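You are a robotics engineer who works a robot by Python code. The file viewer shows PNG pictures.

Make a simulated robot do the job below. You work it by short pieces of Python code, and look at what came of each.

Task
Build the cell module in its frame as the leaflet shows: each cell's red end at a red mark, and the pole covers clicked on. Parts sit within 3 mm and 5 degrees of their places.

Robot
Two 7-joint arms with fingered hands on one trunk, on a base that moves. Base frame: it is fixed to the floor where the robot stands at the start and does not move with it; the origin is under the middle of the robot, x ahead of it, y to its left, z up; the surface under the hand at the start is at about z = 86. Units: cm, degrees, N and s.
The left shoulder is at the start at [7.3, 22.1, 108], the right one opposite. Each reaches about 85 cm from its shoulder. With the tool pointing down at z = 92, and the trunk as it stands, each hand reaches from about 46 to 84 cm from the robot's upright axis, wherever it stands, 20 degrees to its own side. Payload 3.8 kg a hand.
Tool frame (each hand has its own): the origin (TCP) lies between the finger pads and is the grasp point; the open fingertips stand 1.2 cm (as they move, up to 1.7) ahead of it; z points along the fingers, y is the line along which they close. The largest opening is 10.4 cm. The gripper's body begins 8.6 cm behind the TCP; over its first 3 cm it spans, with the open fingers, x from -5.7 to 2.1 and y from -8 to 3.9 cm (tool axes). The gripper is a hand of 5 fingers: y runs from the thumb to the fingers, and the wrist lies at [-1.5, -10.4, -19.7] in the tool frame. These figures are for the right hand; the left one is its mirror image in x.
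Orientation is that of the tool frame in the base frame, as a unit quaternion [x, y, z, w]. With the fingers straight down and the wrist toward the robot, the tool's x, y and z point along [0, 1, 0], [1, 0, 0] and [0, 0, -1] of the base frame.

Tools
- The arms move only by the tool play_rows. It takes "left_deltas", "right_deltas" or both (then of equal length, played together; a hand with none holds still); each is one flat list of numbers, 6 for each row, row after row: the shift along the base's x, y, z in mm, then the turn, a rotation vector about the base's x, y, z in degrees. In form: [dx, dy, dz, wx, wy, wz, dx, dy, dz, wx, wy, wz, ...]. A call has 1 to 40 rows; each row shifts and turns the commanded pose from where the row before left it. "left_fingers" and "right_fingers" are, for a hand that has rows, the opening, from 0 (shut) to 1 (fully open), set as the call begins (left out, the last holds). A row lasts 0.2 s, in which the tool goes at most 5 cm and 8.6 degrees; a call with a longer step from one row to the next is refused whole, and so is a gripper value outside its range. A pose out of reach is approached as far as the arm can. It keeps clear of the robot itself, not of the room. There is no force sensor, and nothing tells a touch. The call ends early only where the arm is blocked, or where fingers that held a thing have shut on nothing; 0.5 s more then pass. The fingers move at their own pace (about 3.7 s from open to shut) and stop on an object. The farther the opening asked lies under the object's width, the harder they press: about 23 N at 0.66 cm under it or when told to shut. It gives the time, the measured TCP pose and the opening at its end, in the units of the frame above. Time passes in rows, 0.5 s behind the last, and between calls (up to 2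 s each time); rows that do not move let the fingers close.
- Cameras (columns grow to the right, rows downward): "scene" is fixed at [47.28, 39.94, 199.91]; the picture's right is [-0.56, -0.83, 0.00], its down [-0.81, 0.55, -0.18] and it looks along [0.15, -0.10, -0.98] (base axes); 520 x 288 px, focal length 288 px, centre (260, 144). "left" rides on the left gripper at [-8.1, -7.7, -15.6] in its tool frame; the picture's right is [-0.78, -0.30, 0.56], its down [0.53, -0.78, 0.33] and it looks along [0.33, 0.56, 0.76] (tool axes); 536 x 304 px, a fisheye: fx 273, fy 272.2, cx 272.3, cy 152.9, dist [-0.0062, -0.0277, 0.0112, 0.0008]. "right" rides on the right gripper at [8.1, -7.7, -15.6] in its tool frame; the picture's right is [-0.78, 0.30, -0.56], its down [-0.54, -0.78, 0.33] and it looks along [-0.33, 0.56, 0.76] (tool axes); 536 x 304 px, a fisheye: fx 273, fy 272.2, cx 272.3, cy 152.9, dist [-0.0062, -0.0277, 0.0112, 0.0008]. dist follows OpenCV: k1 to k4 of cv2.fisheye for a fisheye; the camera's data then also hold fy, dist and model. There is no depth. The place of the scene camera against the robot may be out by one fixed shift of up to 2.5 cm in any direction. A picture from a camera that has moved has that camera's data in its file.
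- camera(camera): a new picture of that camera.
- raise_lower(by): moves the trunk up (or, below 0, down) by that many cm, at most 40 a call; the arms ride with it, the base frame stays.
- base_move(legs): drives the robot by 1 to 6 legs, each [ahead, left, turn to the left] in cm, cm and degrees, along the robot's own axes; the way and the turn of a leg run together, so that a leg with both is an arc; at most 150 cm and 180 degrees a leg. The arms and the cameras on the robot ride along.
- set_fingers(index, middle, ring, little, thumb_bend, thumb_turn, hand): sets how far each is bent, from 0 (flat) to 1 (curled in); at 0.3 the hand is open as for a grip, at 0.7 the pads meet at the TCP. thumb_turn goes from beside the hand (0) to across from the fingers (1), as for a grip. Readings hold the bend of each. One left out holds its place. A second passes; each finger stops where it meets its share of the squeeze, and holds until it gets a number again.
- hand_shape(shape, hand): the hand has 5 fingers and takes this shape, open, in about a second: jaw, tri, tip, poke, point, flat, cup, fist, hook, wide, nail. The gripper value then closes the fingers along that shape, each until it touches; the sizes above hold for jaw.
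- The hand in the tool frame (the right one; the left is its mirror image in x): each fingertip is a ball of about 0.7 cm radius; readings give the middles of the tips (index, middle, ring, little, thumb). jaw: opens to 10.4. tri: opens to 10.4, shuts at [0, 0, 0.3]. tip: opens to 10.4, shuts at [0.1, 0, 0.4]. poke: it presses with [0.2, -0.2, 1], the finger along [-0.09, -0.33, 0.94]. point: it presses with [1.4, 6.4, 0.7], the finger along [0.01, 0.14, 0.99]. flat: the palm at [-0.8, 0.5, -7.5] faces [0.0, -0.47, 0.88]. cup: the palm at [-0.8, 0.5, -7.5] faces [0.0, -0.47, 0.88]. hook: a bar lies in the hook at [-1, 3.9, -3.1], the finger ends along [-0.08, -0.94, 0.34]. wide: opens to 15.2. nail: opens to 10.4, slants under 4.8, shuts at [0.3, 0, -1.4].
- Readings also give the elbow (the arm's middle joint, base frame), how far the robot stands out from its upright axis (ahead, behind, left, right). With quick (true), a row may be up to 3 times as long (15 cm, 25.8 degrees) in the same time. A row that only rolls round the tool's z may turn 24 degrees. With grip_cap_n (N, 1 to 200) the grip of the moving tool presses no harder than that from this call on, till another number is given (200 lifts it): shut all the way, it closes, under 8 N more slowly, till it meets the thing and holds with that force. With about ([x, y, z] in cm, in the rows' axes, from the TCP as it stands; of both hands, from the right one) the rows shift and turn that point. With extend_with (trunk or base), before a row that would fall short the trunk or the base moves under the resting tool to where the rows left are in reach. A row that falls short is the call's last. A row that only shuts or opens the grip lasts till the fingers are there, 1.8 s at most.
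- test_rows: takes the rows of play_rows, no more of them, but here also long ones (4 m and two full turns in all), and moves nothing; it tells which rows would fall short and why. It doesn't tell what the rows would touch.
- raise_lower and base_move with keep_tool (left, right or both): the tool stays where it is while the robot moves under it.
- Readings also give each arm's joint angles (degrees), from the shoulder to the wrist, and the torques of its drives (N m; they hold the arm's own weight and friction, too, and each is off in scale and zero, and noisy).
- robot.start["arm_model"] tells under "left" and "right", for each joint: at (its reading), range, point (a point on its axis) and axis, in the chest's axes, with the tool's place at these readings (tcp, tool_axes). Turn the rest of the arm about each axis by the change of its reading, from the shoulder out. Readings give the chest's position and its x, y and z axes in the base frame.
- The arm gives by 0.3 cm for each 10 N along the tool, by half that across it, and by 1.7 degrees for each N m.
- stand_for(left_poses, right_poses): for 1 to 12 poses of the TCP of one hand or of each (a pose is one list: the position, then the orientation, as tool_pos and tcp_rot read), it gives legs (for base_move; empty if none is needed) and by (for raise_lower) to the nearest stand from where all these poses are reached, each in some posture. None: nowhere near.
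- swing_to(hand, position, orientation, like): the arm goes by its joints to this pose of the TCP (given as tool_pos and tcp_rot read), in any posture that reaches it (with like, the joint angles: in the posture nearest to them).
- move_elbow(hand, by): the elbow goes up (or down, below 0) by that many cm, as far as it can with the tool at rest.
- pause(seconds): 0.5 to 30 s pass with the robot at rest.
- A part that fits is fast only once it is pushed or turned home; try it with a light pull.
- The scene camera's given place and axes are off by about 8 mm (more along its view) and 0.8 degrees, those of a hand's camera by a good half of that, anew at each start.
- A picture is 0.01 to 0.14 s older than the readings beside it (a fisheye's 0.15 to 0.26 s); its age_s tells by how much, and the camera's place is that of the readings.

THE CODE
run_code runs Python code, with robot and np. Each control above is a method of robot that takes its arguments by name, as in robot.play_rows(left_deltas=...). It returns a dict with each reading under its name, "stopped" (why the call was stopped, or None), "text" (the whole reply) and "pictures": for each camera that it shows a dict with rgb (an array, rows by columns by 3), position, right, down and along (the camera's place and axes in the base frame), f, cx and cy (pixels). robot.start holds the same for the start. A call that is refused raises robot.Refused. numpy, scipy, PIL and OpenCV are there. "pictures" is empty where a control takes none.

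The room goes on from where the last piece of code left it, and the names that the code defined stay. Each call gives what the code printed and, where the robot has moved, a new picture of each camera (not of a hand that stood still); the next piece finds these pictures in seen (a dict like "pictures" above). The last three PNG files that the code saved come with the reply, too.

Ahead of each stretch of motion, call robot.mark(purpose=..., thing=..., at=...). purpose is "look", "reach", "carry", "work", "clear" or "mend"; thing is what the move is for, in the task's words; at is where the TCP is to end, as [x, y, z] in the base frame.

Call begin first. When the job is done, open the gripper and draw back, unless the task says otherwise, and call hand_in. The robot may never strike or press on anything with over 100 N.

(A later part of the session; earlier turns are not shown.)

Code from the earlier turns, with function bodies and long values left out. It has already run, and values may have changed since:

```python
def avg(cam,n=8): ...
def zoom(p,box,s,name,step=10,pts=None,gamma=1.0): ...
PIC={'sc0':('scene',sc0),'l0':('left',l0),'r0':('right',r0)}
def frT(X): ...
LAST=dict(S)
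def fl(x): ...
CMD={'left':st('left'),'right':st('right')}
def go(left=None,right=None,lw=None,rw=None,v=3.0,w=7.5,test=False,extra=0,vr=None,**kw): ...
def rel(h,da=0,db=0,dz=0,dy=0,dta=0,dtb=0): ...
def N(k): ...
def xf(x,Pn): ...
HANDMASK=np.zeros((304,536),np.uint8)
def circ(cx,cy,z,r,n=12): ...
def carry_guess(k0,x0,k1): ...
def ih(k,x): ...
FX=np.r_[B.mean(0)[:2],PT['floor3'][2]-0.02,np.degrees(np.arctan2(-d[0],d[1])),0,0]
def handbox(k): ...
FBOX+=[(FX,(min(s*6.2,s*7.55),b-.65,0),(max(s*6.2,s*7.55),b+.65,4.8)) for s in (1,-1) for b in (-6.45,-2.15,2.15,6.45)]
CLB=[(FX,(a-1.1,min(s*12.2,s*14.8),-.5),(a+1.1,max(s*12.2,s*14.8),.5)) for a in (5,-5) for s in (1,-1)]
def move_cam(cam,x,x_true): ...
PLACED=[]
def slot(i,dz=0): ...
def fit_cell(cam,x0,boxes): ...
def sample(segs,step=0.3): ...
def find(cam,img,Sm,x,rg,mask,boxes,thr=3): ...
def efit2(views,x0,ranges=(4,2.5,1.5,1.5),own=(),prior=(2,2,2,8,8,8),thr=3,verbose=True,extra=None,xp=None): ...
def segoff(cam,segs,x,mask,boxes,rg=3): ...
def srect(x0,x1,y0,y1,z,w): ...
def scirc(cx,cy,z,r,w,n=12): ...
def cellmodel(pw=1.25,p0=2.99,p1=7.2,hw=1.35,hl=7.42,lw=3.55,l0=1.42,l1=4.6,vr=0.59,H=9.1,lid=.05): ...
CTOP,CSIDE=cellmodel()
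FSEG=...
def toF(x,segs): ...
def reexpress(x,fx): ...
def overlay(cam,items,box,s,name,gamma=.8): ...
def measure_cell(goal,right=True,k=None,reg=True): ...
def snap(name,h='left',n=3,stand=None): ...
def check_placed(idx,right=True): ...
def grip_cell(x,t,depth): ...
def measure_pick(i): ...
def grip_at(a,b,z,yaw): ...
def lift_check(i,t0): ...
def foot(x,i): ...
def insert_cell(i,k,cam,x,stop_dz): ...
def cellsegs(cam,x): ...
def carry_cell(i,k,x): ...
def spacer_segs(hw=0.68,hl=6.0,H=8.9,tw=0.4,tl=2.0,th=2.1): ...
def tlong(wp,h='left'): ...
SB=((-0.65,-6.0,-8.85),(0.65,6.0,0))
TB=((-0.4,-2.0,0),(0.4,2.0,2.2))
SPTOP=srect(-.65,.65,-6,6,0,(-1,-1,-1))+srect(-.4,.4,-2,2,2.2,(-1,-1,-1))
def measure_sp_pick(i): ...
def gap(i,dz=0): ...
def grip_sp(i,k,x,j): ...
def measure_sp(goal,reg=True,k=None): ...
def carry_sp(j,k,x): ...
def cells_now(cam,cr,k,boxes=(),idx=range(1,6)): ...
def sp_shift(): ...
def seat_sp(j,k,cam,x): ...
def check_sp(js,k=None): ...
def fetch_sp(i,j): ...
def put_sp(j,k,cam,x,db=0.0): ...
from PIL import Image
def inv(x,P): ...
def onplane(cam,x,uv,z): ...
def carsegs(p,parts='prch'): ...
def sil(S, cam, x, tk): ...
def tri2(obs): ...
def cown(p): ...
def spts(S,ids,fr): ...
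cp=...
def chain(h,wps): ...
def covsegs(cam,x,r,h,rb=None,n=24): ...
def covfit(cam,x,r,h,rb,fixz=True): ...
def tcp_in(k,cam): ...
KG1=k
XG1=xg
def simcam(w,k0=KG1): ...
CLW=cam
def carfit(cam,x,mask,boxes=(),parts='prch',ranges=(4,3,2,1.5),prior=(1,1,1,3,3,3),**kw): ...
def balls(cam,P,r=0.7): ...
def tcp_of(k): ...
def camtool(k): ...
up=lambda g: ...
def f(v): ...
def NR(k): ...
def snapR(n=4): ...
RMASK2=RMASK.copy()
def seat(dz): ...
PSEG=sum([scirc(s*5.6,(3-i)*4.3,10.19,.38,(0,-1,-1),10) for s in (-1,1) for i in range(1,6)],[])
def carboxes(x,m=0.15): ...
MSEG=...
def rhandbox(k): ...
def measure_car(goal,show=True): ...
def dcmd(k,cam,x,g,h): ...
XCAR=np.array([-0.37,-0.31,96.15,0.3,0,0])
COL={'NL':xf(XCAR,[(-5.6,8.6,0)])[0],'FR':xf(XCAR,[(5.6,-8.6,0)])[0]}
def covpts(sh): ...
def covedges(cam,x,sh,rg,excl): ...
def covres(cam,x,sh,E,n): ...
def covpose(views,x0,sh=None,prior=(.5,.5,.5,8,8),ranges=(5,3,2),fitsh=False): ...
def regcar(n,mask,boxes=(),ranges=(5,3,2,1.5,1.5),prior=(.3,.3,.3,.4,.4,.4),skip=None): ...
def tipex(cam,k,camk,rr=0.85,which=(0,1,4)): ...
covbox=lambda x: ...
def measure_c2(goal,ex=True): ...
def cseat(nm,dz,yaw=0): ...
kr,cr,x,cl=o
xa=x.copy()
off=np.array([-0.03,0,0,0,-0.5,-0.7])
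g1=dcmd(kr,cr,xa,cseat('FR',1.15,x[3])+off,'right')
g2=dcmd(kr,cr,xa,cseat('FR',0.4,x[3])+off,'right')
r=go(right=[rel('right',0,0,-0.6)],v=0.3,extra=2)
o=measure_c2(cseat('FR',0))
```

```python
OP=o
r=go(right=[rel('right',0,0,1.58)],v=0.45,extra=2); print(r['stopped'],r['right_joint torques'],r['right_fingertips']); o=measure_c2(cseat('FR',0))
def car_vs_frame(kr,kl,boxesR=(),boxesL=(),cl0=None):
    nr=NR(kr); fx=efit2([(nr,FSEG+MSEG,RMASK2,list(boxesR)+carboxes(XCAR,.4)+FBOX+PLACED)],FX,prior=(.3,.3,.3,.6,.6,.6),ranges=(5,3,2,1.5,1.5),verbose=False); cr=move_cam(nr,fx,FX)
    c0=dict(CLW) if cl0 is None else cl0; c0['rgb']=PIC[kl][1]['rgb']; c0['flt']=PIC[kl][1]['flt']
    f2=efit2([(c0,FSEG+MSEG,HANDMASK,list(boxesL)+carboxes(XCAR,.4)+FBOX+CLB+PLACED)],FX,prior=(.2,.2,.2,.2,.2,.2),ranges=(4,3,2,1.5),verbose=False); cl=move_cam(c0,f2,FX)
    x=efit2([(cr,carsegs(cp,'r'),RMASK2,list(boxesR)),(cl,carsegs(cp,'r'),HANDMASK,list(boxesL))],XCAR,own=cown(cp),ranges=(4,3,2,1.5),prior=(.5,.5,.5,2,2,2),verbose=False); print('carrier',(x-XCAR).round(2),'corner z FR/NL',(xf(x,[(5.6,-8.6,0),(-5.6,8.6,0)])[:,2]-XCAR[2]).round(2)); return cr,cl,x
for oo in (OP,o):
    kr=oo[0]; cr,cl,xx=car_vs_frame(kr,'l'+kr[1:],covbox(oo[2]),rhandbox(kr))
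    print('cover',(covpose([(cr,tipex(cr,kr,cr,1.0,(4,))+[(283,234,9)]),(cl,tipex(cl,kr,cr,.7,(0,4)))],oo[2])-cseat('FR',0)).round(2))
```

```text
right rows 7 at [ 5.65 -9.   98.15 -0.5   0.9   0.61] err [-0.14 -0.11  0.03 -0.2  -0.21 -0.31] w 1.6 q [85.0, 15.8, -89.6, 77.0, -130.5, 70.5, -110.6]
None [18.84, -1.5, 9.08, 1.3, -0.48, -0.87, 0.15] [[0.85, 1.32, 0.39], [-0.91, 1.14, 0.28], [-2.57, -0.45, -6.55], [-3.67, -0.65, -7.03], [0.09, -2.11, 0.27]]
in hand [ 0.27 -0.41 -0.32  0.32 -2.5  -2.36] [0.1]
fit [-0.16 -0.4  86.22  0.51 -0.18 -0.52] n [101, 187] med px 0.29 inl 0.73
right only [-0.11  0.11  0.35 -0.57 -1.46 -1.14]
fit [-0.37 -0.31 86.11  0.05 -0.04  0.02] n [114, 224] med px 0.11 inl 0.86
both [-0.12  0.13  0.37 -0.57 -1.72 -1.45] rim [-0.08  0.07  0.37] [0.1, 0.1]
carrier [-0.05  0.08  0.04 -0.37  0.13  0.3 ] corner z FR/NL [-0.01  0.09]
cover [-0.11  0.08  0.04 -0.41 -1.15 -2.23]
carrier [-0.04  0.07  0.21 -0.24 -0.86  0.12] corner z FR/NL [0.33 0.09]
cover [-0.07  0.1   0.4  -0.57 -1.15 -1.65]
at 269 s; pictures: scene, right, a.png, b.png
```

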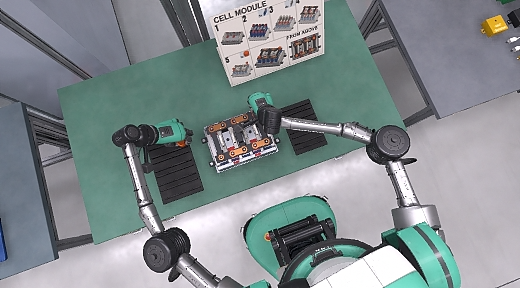

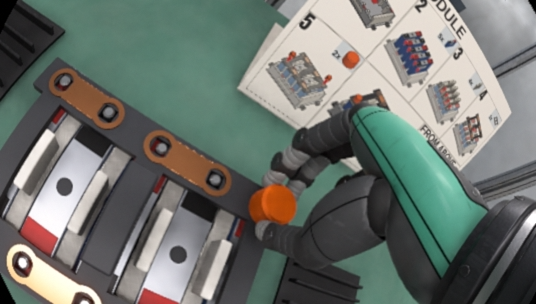

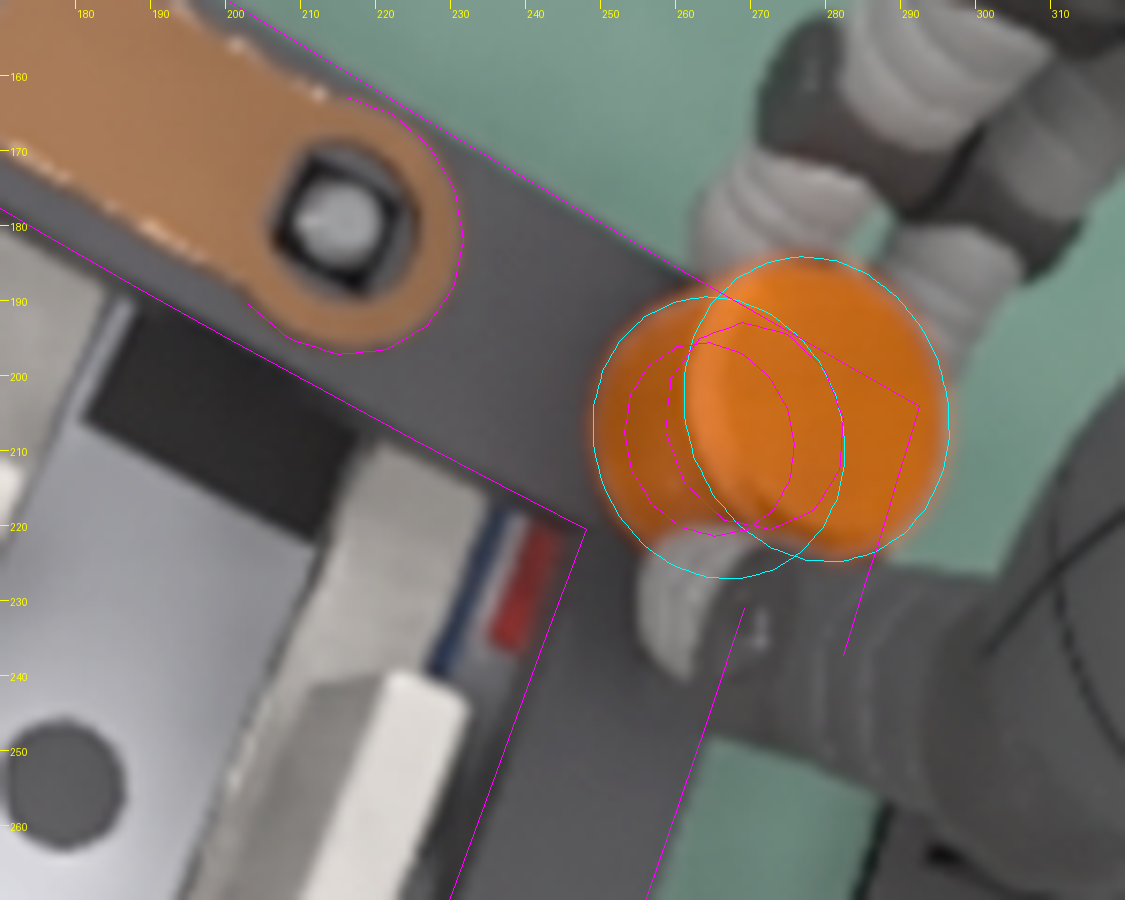

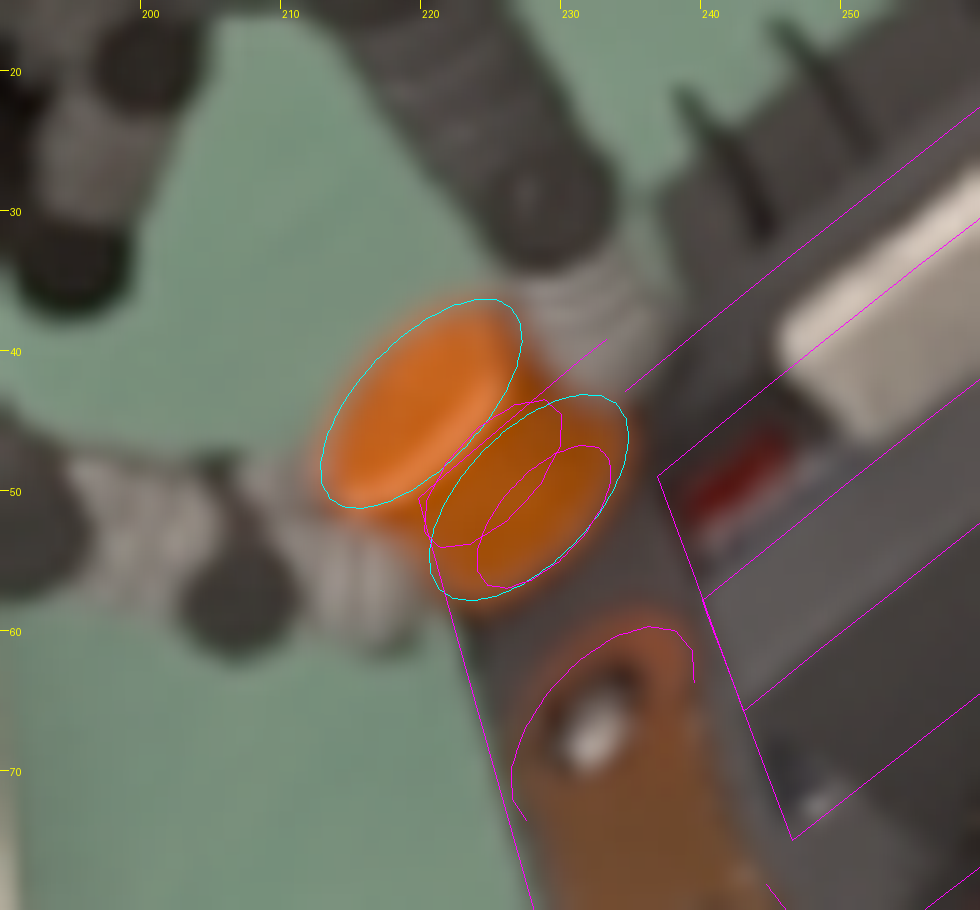

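```python
RP=[-12,-17,106,0,0,0]; chain('right',[rel('right',dz=4),RP]); print(go(right=[rel('right',dz=4),RP],test=True)[:60])
r=go(right=[rel('right',0.04,-0.04,-0.6)],v=0.3,extra=1); print(r['right_joint torques'])
robot.mark(purpose='clear',thing='pole cover',at=fl(frT(RP[:3])))
r=go(right=[rel('right',-0.25,0,0.25)],rw=4.0,extra=2); print(r['right_fingertips'])
assert r['right_width']>3.5
r=go(right=[rel('right',dz=3.2),RP],v=[1.6,3],extra=2)
kr=snapR(6); kl='l'+kr[1:]; snap(kl,n=8); cr,cl,xx=car_vs_frame(kr,kl)
x2f=covpose([(cr,[]),(cl,[])],cseat('FR',0.05)); print('cover',(x2f-cseat('FR',0)).round(2))
CS=circ(0,0,0,1.39,24)+circ(0,0,-1.81,1.39,24)
overlay(cr,[(x2f,CS),(xx,carsegs(cp,'rc')),(FX,PSEG)],(40,0,260,190),5.5,'a.png')
n=N(kl); x1=carry_guess(KG1,XG1+[0,0.2,0.2,0,0,0],kl); el=tipex(n,kl,n,1.0,(4,))+[(268,234,9)]; x1=covpose([(n,el)],x1,prior=(.5,.5,.2,15,15),ranges=(7,4,2)); print('left in hand',ih(kl,x1).round(2),covpose.rms); H1=dict(k=kl,x=x1)
overlay(n,[(x1,CS)],(235,165,325,255),11,'b.png')
```

```text
right [  5.79  -8.89 102.12  -0.3    1.11   0.92] q [ 100.   15. -103.   77. -116.   65. -107.] e 0.0001 m 38 min 38
right [-12, -17, 106, 0, 0, 0] q [ 110.   42. -103.  128. -119.   80.  -89.] e 0.0002 m 16 min 16
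every row is in reach
right fingertips at the last pose, as 
right rows 5 at [ 5.66 -9.04 97.75 -0.41  0.97  0.7 ] err [-0.17 -0.11  0.23 -0.11 -0.14 -0.22] w 1.6 q [84.7, 15.8, -89.7, 76.7, -130.7, 69.9, -110.5]
[16.66, -1.41, 7.97, 0.79, -0.32, -0.52, -0.01]
right rows 4 at [ 5.35 -9.04 97.75 -0.41  0.95  0.86] err [-0.23 -0.11 -0.02 -0.11 -0.16 -0.06] w 3.95 q [84.7, 16.3, -89.8, 77.8, -130.7, 70.3, -110.2]
[[0.85, 2.83, 0.39], [-0.85, 2.87, 0.39], [-2.49, -0.61, -5.91], [-3.64, -0.78, -6.45], [0.01, -2.87, 0.27]]
right rows 12 at [-12.12 -17.07 106.04   0.08   0.07   0.09] err [-0.12 -0.07  0.04  0.08  0.07  0.09] w 3.96 q [91.3, 43.6, -85.6, 128.6, -125.8, 89.9, -95.6]
carrier [-0.08  0.05  0.03 -0.3   0.25 -0.34] corner z FR/NL [0.02 0.03]
cover [-0.11  0.    0.1   0.   -0.83 -0.2 ]
left in hand [ 0.03 -0.29 -0.4   6.2  -1.44 -0.05] [0.11]
at 274 s; pictures: scene, right, a.png, b.png
```

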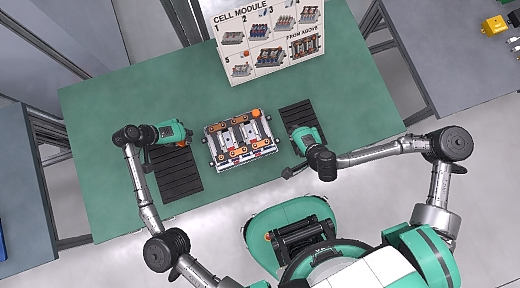

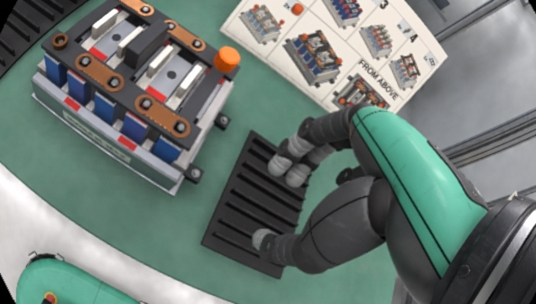

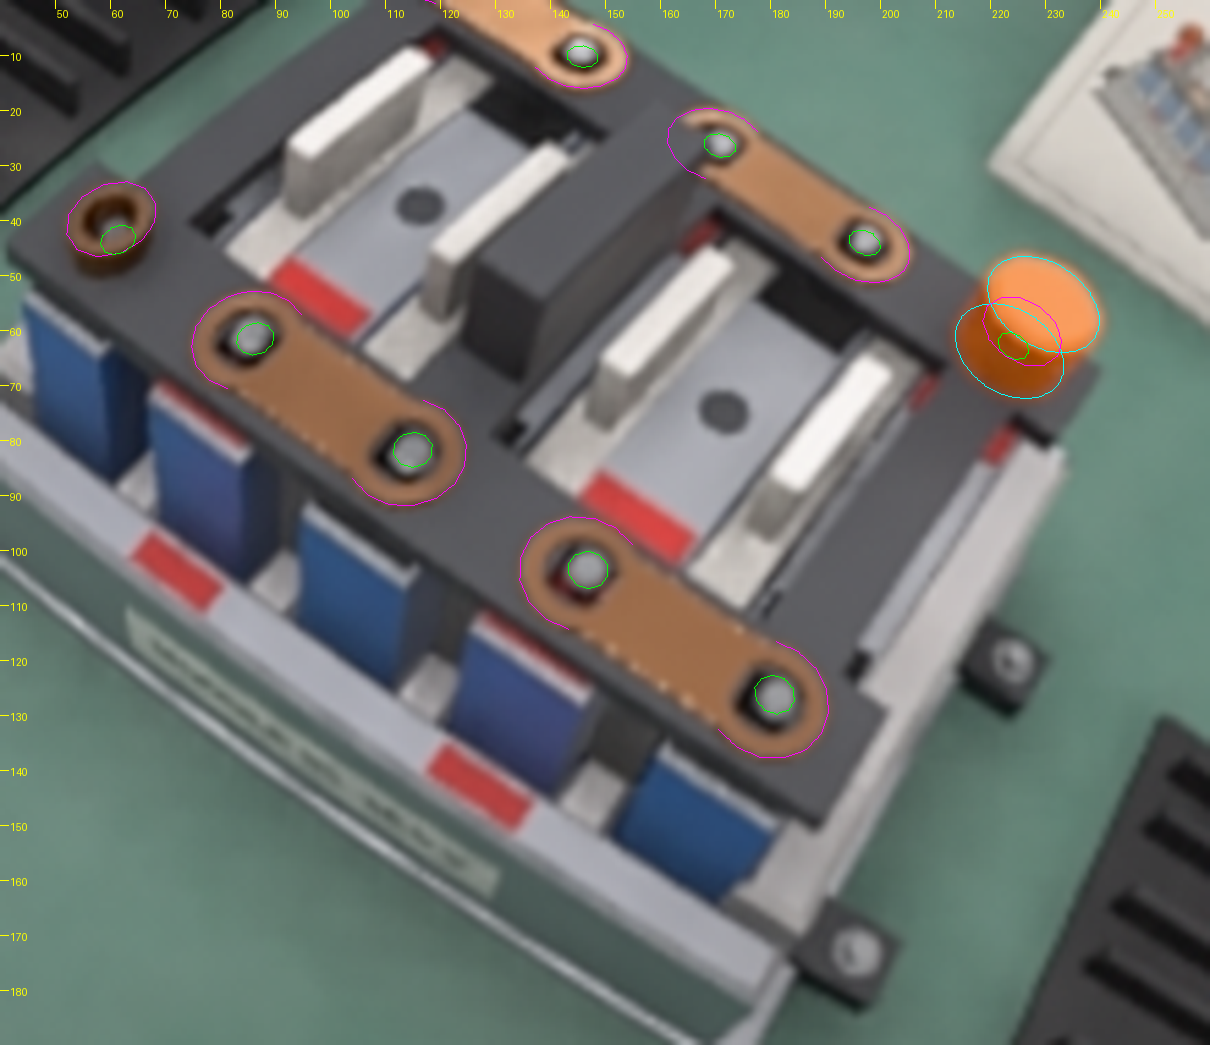

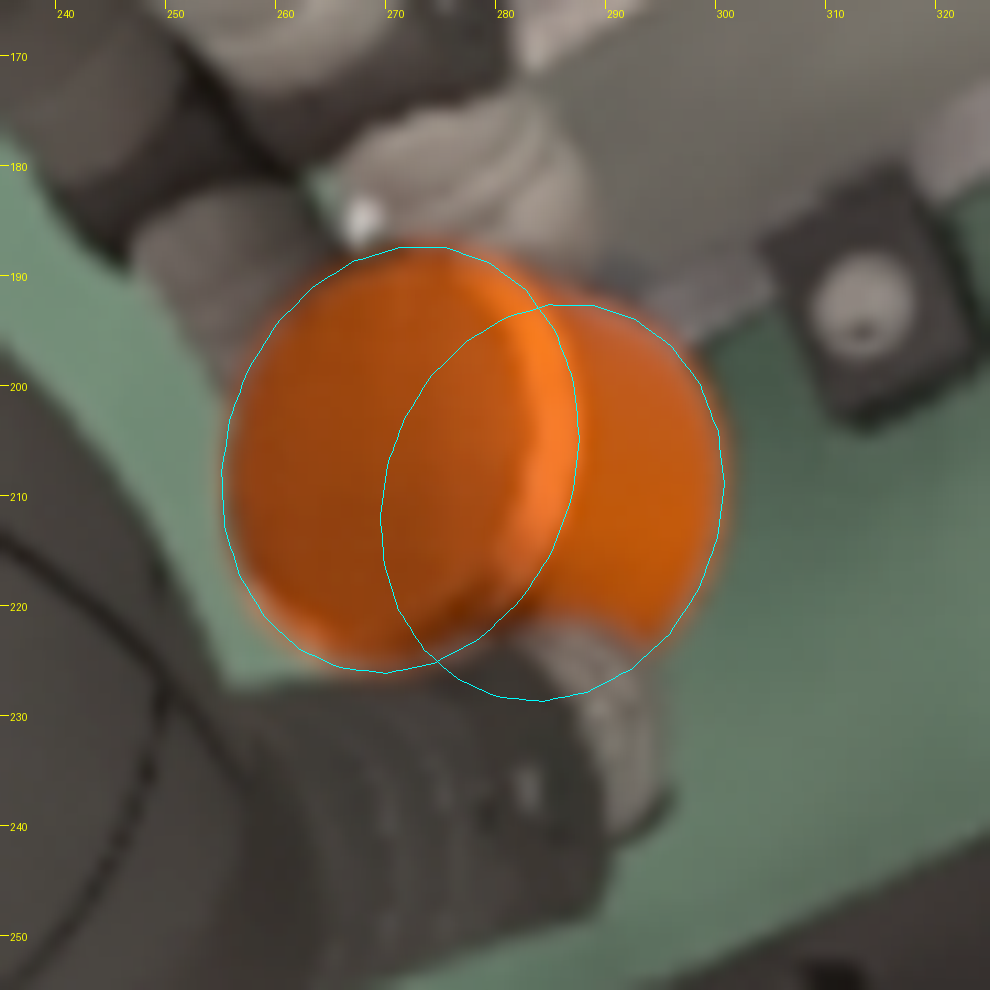

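```python
CRP=cr; KRP=kr
xx=efit2([(cr,[s for s in carsegs(cp,'rc') if not(s[0][2]>.5 and s[0][0]>0)],RMASK2,[]),(cl,[s for s in carsegs(cp,'rc') if not(s[0][2]>.5 and s[0][0]>0)],HANDMASK,[])],xx,own=cown(cp),ranges=(3,2,1.5),prior=(.5,.5,.5,2,2,2))
xn=efit2([(cr,scirc(0,0,.84,.97,(-1,-.4,0),16),None,[]),(cl,scirc(0,0,.84,.97,(-1,-.4,0),16),None,[])],np.r_[COL['NL'],0,0,0],ranges=(3,2,1.5),prior=(.3,.3,.3,.01,.01,.01))
XCAR=np.r_[xx[:2],96.15,xx[3],0,0]; COL={'NL':xf(XCAR,[(-5.6,8.6,0)])[0],'FR':xf(XCAR,[(5.6,-8.6,0)])[0]}; print(COL)
x1t=reexpress(x1,efit2([(n,FSEG+MSEG,HANDMASK,carboxes(XCAR,.4)+FBOX+CLB+PLACED)],FX+[.2,.3,.3,0,0,0],prior=(.3,.3,.3,.2,.2,.2),ranges=(5,3,2,1.5)))
g=dcmd(kl,cl,x1t,cseat('NL',1.6,x1t[3]+23),'left'); print(g)
robot.mark(purpose='carry',thing='pole cover',at=fl(frT(g[:3]-[0,0,1.6])))
r=go(left=[g+[0.8,1.0,1.3,-1,0,0],g],v=[2.6,1.0],extra=2); print(r['stopped'],r['left_joint torques'])
def measure_c1(goal):
    kr=snapR(8); kl='l'+kr[1:]; snap(kl,n=6); n=N(kl); x=carry_guess(H1['k'],H1['x'],kl)
    el=tipex(n,kl,n,1.0,(4,))+[(268,234,9)]
    x=covpose([(n,el)],x,prior=(.5,.5,.2,8,8),ranges=(7,4,2)); H1.update(k=kl,x=x); print('in hand',ih(kl,x).round(2),covpose.rms)
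    cl,fx=regcar(n,HANDMASK,covbox(x),skip=(1,-1),ranges=(7,5,3,2,1.5,1.5)); x=reexpress(x,fx); print('left only',(x-goal).round(2))
    c0=dict(CRP); c0['rgb']=PIC[kr][1]['rgb']; c0['flt']=PIC[kr][1]['flt']; cr,_=regcar(c0,RMASK2,handbox(kl),ranges=(3,2,1.5),prior=(.1,.1,.1,.1,.1,.1),skip=(1,-1))
    x=covpose([(cl,el),(cr,tipex(cr,kl,cl,.8,(0,)))],x); b=xf(x,[(0,0,-1.81)])[0]-xf(goal,[(0,0,-1.81)])[0]
    print('both',(x-goal).round(2),'rim',b.round(2),covpose.rms)
    CS2=carsegs(cp)+circ(-5.6,8.6,0,.97,16)
    overlay(cl,[(x,CS),(XCAR,CS2)],(220,110,370,270),6.5,'a.png',gamma=.7); overlay(cr,[(x,CS),(XCAR,CS2)],(20,0,120,90),10,'b.png',gamma=.7)
    return kl,cl,x,cr
o=measure_c1(cseat('NL',0))
```

```text
fit [-0.45 -0.26 96.18 -0.02  0.33 -0.29] n [75, 77] med px 0.19 inl 0.91
fit [-6.04  8.33 96.21  0.    0.   -0.  ] n [16, 16] med px 0.19 inl 0.94
{'NL': array([-6.05,  8.34, 96.15]), 'FR': array([ 5.15, -8.86, 96.15])}
fit [-0.14 -0.05 86.27  0.12 -0.02  0.04] n [200] med px 0.1 inl 0.94
[ -5.98   8.23  99.49 -65.     0.62  -1.32]
left rows 10 at [ -5.92   8.35  99.35 -64.99   0.73  -1.32] err [ 0.06  0.11 -0.14  0.01  0.11  0.  ] w 1.68 q [58.1, 60.7, -55.8, 103.6, 92.2, -63.5, -32.1]
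None [14.35, 4.55, 8.79, 3.2, 0.41, 0.59, 0.03]
in hand [-0.07 -0.4  -0.54  6.23  0.27 -2.01] [0.1]
fit [-0.27 -0.14 86.2   0.2   0.42  0.26] n [52, 145] med px 0.19 inl 0.97
left only [ -0.2    0.22   1.66 -58.8   -1.47  -2.71]
fit [-0.29 -0.3  86.32  0.11  0.16 -0.28] n [102, 265] med px 0.16 inl 0.93
both [ -0.14   0.19   1.6  -58.8   -1.27  -2.66] rim [-0.06  0.15  1.6 ] [0.12, 0.39]
at 276 s; pictures: scene, left, a.png, b.png
```

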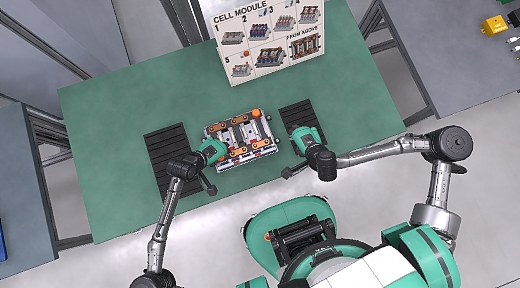

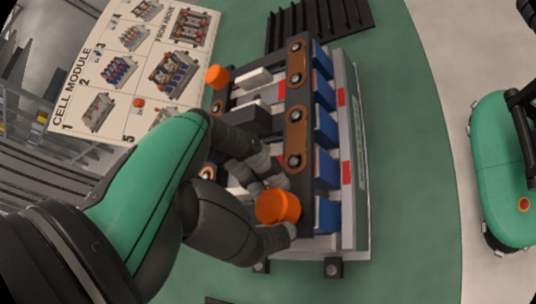

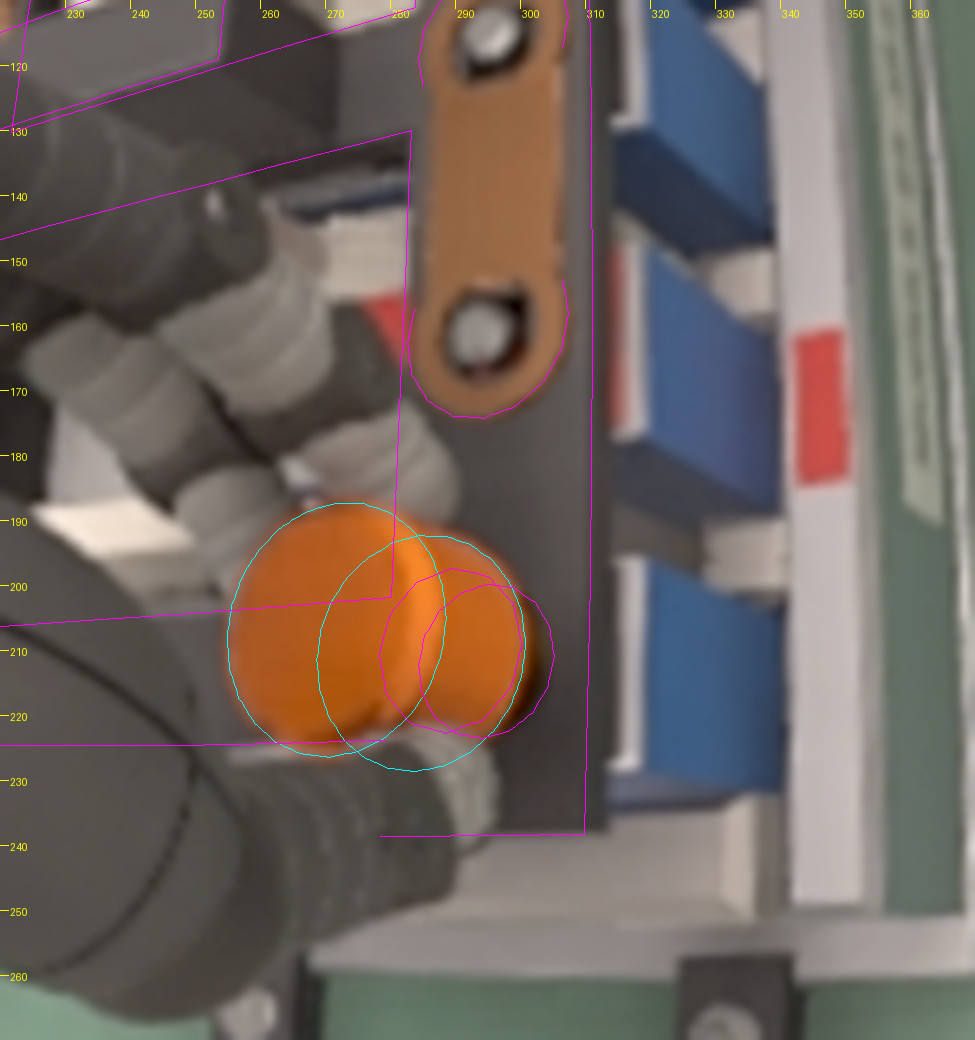

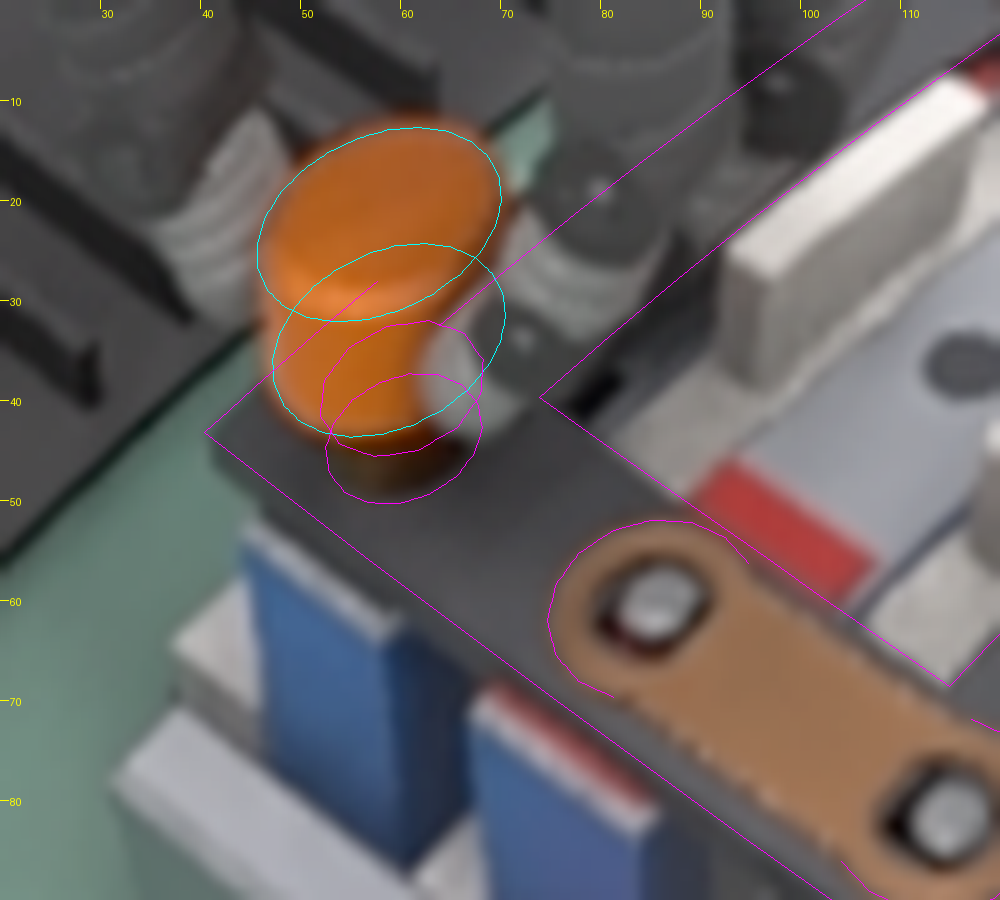

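```python
kl,cl,x,cr=o; off=np.array([-0.01,0,0,0,-0.3,-0.6]); t0=LAST['left_joint torques'][0]
g1=dcmd(kl,cl,x,cseat('NL',1.15,x[3])+off,'left'); g2=dcmd(kl,cl,x,cseat('NL',0.45,x[3])+off,'left'); print(g1-CMD['left'])
r=go(left=[g1,g2],v=0.3,w=1.1,extra=2); print(r['stopped'],r['left_joint torques']); o=measure_c1(cseat('NL',0))
kl,cl,x,cr=o; e=x-cseat('NL',0)
if e[2]<0.65 and np.hypot(e[0],e[1])<0.2 and np.hypot(e[4],e[5])<3:
    robot.mark(purpose='work',thing='pole cover',at=fl(frT(rel('left',dz=-e[2])[:3])))
    Z0=CMD['left'][2]-(e[2]-0.07)
    r=go(left=[dcmd(kl,cl,x,cseat('NL',-1.05,x[3])+[0,0,0,0,e[4]/2,e[5]/2],'left')],v=0.3,extra=2,grip_cap_n=17); print(r['stopped'],r['left_joint torques'],r['left_fingertips']); o=measure_c1(cseat('NL',0))
```

```text
[ 0.12 -0.18 -0.46 -0.02  0.97  2.06]
left rows 8 at [ -5.82   8.12  98.17 -64.99   1.28   0.83] err [ 0.04  0.07 -0.16  0.04 -0.3   0.09] w 1.64 q [58.3, 58.7, -56.7, 101.1, 91.7, -65.1, -32.1]
None [14.83, 3.78, 8.17, 2.99, 0.43, 0.54, 0.08]
in hand [-0.06 -0.39 -0.54  6.22 -0.33 -0.95] [0.11]
fit [-0.37 -0.12 86.24  0.18  0.57  0.67] n [54, 141] med px 0.2 inl 0.97
left only [ -0.02   0.08   0.55 -58.83  -0.2    0.05]
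fit [-0.28 -0.29 86.32  0.11  0.17 -0.27] n [96, 259] med px 0.14 inl 0.95
both [  0.02   0.06   0.48 -58.83  -0.12  -0.05] rim [0.02 0.05 0.48] [0.11, 0.17]
left rows 9 at [ -5.84   8.11  97.78 -64.76   1.04   0.5 ] err [ 0.04  0.12  0.98  0.26 -0.61 -0.26] w 1.69 q [57.6, 58.3, -56.7, 100.7, 91.3, -64.2, -32.5]
None [6.27, 3.66, 1.55, 1.69, -0.66, -0.33, -0.07] [[-0.94, 1.16, 0.33], [1.02, 1.19, 0.33], [2.49, -0.5, -6.51], [3.79, -0.5, -7.15], [-0.09, -2.2, 0.26]]
in hand [ 0.01 -0.51 -0.59  6.19 -2.26  0.88] [0.19]
fit [-0.17 -0.03 86.14  0.26  0.61  0.31] n [55, 116] med px 0.13 inl 0.92
left only [ -0.04   0.05   0.11 -58.76   0.49   2.55]
fit [-0.1  -0.29 86.24  0.09  0.13 -0.21] n [94, 257] med px 0.11 inl 0.97
both [  0.01   0.02   0.03 -58.76   0.75   2.2 ] rim [-0.06  0.04  0.03] [0.19, 0.21]
at 280 s; pictures: scene, left, a.png, b.png
```

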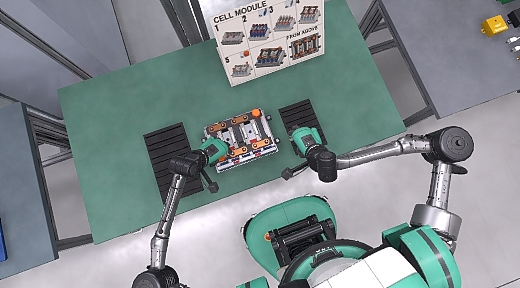

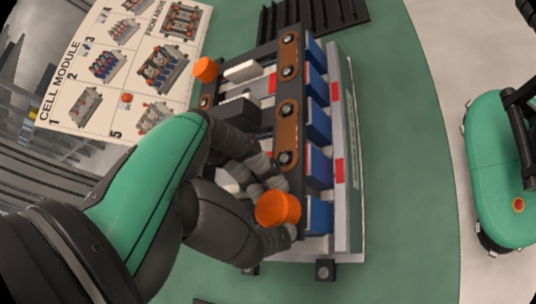

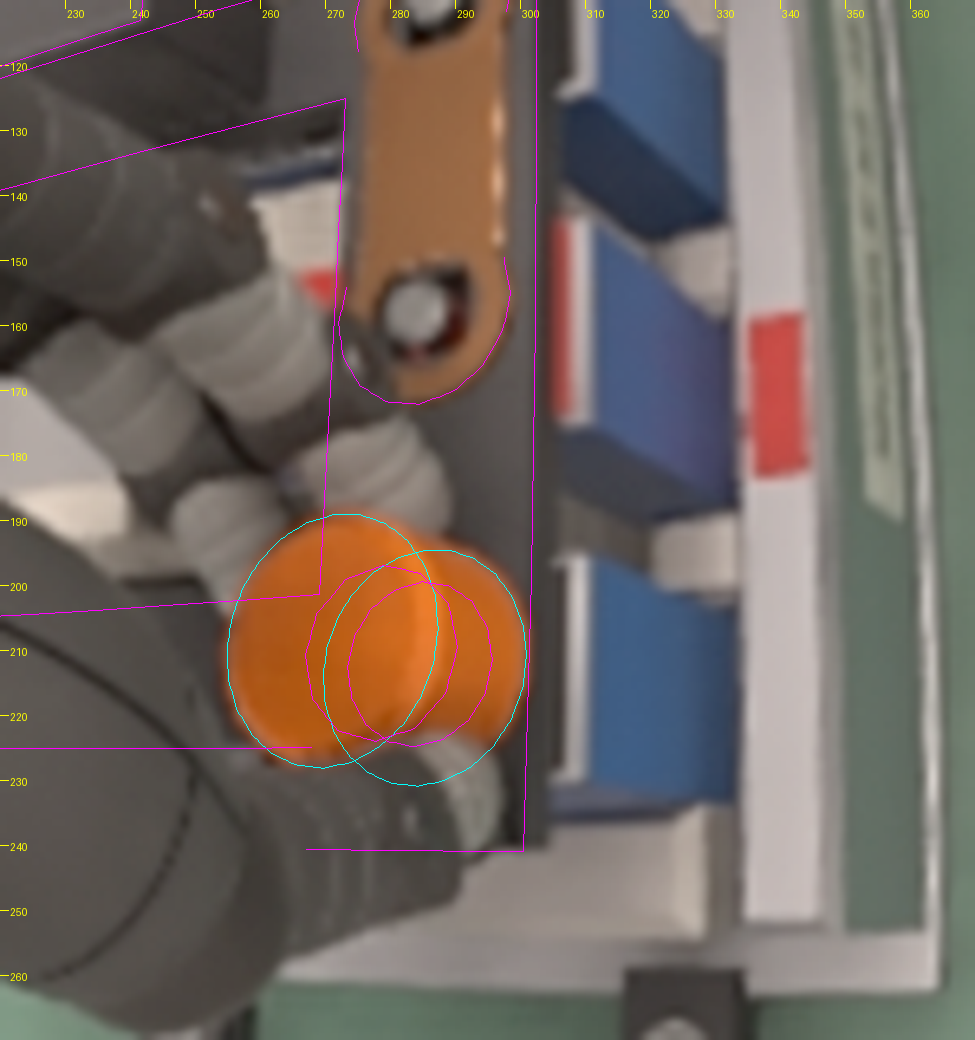

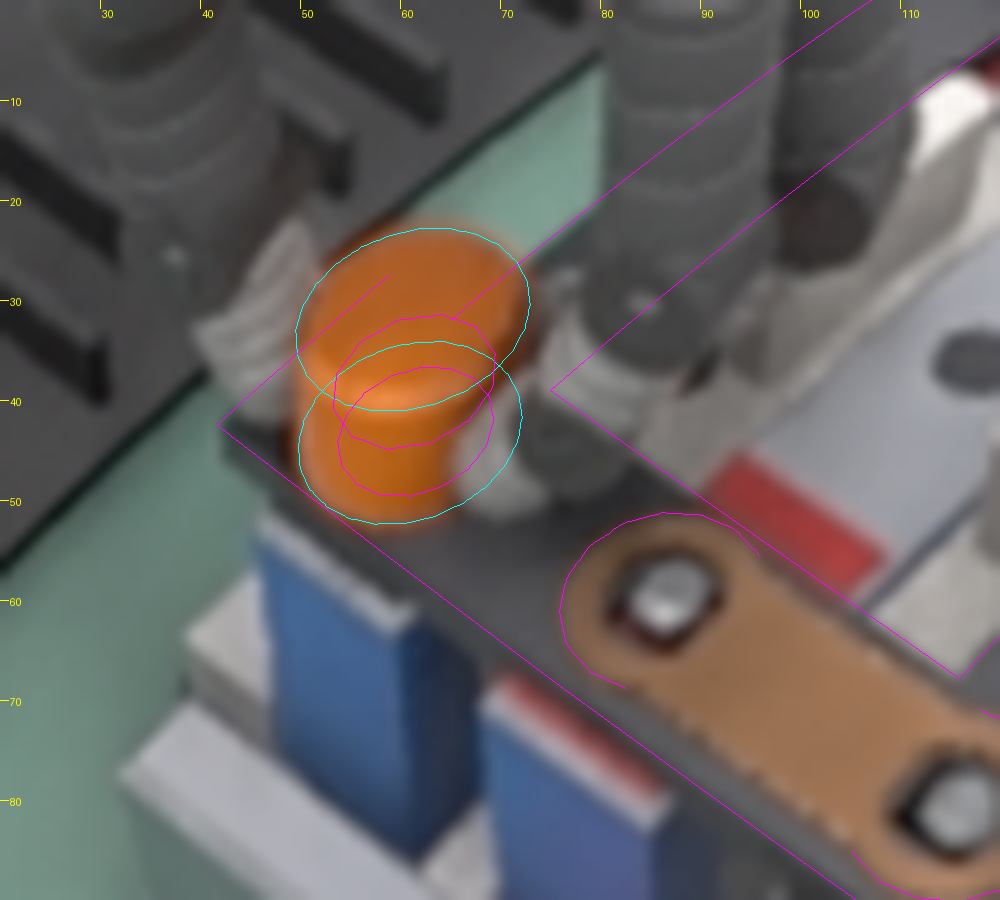

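```python
OP1=o; print(Z0,CMD['left'])
r=go(left=[rel('left',0,0,Z0+0.3-CMD['left'][2])],v=0.45,extra=2); print(r['stopped'],r['left_joint torques'],r['left_fingertips'])
kr=snapR(8); kl='l'+kr[1:]; snap(kl,n=6)
def both_vs_frame(kl,xg,held=True):
    kr='r'+kl[1:]; n=N(kl); hb=handbox(kl) if held else []; cb=covbox(xg)+covbox(x2f)
    fx=efit2([(n,FSEG+MSEG,HANDMASK,cb+carboxes(XCAR,.4)+FBOX+CLB+PLACED)],FX+[.1,.2,.1,0,0,0],prior=(.3,.3,.3,.6,.6,.6),ranges=(6,4,3,2,1.5,1.5),verbose=False); cl=move_cam(n,fx,FX)
    c0=dict(CRP); c0['rgb']=PIC[kr][1]['rgb']; c0['flt']=PIC[kr][1]['flt']
    f2=efit2([(c0,FSEG+MSEG,RMASK2,hb+cb+carboxes(XCAR,.4)+FBOX+PLACED)],FX,prior=(.2,.2,.2,.2,.2,.2),ranges=(4,3,2,1.5),verbose=False); cr=move_cam(c0,f2,FX)
    x=efit2([(cr,carsegs(cp,'r'),RMASK2,hb+cb),(cl,carsegs(cp,'r'),HANDMASK,cb)],XCAR,own=cown(cp),ranges=(4,3,2,1.5),prior=(.5,.5,.5,2,2,2),verbose=False)
    print('carrier',(x-XCAR).round(2),'corner z FR/NL',(xf(x,[(5.6,-8.6,0),(-5.6,8.6,0)])[:,2]-XCAR[2]).round(2))
    xc=covpose([(cl,tipex(cl,kl,cl,1.0,(4,))+[(268,234,9)] if held else []),(cr,tipex(cr,kl,cl,.8,(0,)) if held else [])],xg); print('cover',(xc-cseat('NL',0,xc[3])).round(2)); return cl,cr,x,xc
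a0=both_vs_frame(OP1[0],OP1[2]); a1=both_vs_frame(kl,OP1[2]+[0,0,.3,0,0,0])
overlay(a1[1],[(a1[3],CS),(a0[2],carsegs(cp))],(20,0,140,100),9,'a.png',gamma=.7)
```

```text
97.91786347391249 [ -5.88   7.99  96.8  -65.02   1.64   0.76]
left rows 7 at [ -5.84   8.04  98.21 -64.99   1.72   0.63] err [ 0.04  0.05 -0.01  0.04  0.08 -0.14] w 1.69 q [58.1, 58.6, -56.5, 101.4, 91.0, -65.1, -31.7]
None [14.7, 4.03, 8.9, 3.15, 0.21, 0.65, 0.03] [[-0.9, 1.33, 0.27], [1.02, 1.19, 0.33], [2.49, -0.5, -6.51], [3.79, -0.5, -7.15], [0.01, -2.1, 0.33]]
carrier [ 0.03  0.   -0.02 -0.14 -0.09 -0.44] corner z FR/NL [ 0.04 -0.08]
cover [0.   0.04 0.01 0.   0.7  2.28]
carrier [ 0.02 -0.01  0.2  -0.13  1.36 -0.39] corner z FR/NL [0.04 0.37]
cover [-0.01 -0.01  0.45  0.    1.34  1.55]
at 282 s; pictures: scene, left, a.png
```

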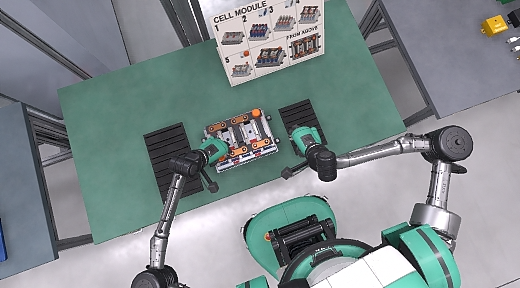

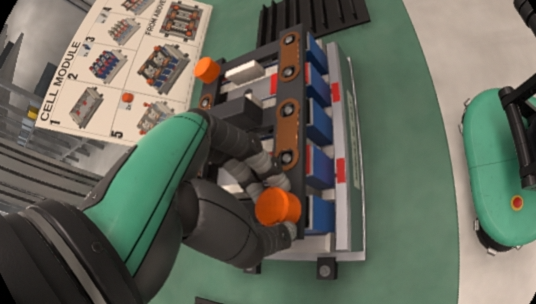

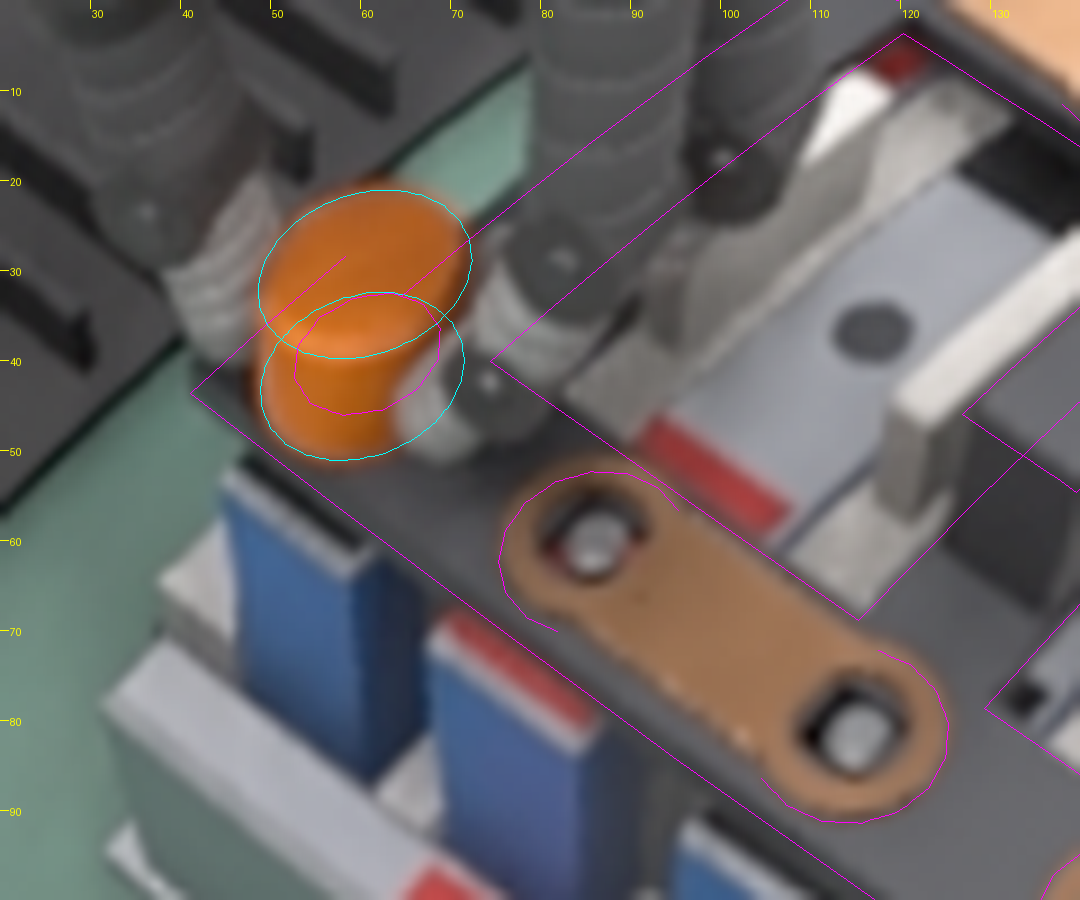

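```python
LP=[-4,24,107,-75,0,0]; print(go(left=[rel('left',dz=3),LP],test=True)[:40])
r=go(left=[rel('left',0,0,-0.65)],v=0.3,extra=1); print(r['left_joint torques'])
robot.mark(purpose='clear',thing='pole cover',at=fl(frT(LP[:3])))
r=go(left=[rel('left',-0.1,0.22,0.25)],lw=4.0,extra=2); assert r['left_width']>3.5
r=go(left=[rel('left',dz=3.2),LP],v=[1.6,3],extra=2)
kr=snapR(8); kl='l'+kr[1:]; snap(kl,n=8)
cl,cr,xx,xc=both_vs_frame(kl,cseat('NL',0.05),held=False)
print('carrier vs frame centre',(xx-np.r_[FX[:2],96.15,FX[3],0,0]).round(2))
xf2=covpose([(cr,[]),(cl,[])],cseat('FR',0.05)); print('cover FR',(xf2-cseat('FR',0)).round(2))
for j in range(1,5):
    oth=carboxes(xx,0.05)+FBOX+PLACED[:5]+[(gap(i),)+TB for i in range(1,5) if i!=j]+covbox(xc)
    x=efit2([(cl,SPTOP,HANDMASK,oth),(cr,SPTOP,RMASK2,oth)],gap(j),own=[SB,TB],ranges=(3,2,1.5),prior=(.3,.3,.3,1,.3,1.5),verbose=False); print('spacer',j,(x-gap(j)).round(2))
for i in range(1,6):
    oth=carboxes(xx,0.05)+PLACED[5:]+covbox(xc)
    try: x=efit2([(cl,CTOP,HANDMASK,oth),(cr,CTOP,RMASK2,oth)],slot(i)+[0,0,.15,0,0,0],ranges=(2,1.5),prior=(.3,.3,.3,1,.5,.5),verbose=False); print('cell',i,(x-slot(i)).round(2),[len(t[1]) for t in efit2.T])
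    except Exception as e: print('cell',i,e)
zoom(cr,(15,0,260,205),5,'a.png',gamma=.85); zoom(cl,(180,0,400,190),5.4,'b.png',gamma=.85)
ps=avg('scene',6); im=np.vstack([np.asarray(PIC['sc0'][1]['rgb']),np.asarray(ps['rgb'])]).astype(np.uint8); Image.fromarray(im).resize((1040,1152),Image.LANCZOS).save('c.png')
```

```text
every row is in reach
left fingertips at
left rows 5 at [ -5.8    8.03  97.63 -64.87   1.29   0.47] err [ 0.08  0.04  0.06  0.15 -0.35 -0.29] w 1.71 q [57.4, 58.6, -56.4, 101.2, 91.1, -64.3, -32.2]
[12.43, 3.91, 6.54, 2.81, 0.09, 0.02, -0.02]
left rows 4 at [ -6.07   8.26  97.7  -65.1    1.68   0.73] err [-0.08  0.05 -0.12 -0.08  0.04 -0.03] w 4.47 q [57.4, 59.0, -56.4, 101.6, 91.1, -64.7, -32.1]
left rows 11 at [ -3.98  24.11 106.96 -74.97  -0.08  -0.14] err [ 0.02  0.11 -0.04  0.03 -0.08 -0.14] w 4.09 q [65.8, 62.9, -47.4, 77.6, 107.7, -88.4, -63.4]
carrier [-0.04 -0.01  0.06  0.    0.22 -0.33] corner z FR/NL [0.06 0.06]
cover [-0.05  0.02  0.17  0.   -0.13 -0.57]
carrier vs frame centre [-0.17  0.05  0.06 -0.13  0.22 -0.33]
cover FR [-0.04 -0.02  0.13  0.   -0.35 -2.58]
spacer 1 [ 0.    0.18  0.05 -0.05 -0.   -0.17]
spacer 2 [-0.16  0.09  0.04 -0.46 -0.03 -0.57]
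spacer 3 [-0.06 -0.1   0.01 -0.13  0.21 -0.14]
spacer 4 [-0.05 -0.01 -0.06 -0.37 -0.25 -0.14]
cell 1 [ 0.08  0.14  0.09 -0.18  0.01 -0.29] [6, 11]
cell 2 [-0.06  0.07  0.24 -0.26  0.01 -0.17] [31, 37]
cell 3 [-0.   -0.05  0.01  0.04 -0.02 -0.36] [15, 12]
cell 4 [-0.16  0.    0.27 -0.18 -0.05 -0.83] [22, 38]
cell 5 [ 0.01 -0.01 -0.01 -0.03 -0.04 -0.23] [16, 18]
at 287 s; pictures: scene, left, a.png, b.png, c.png
```

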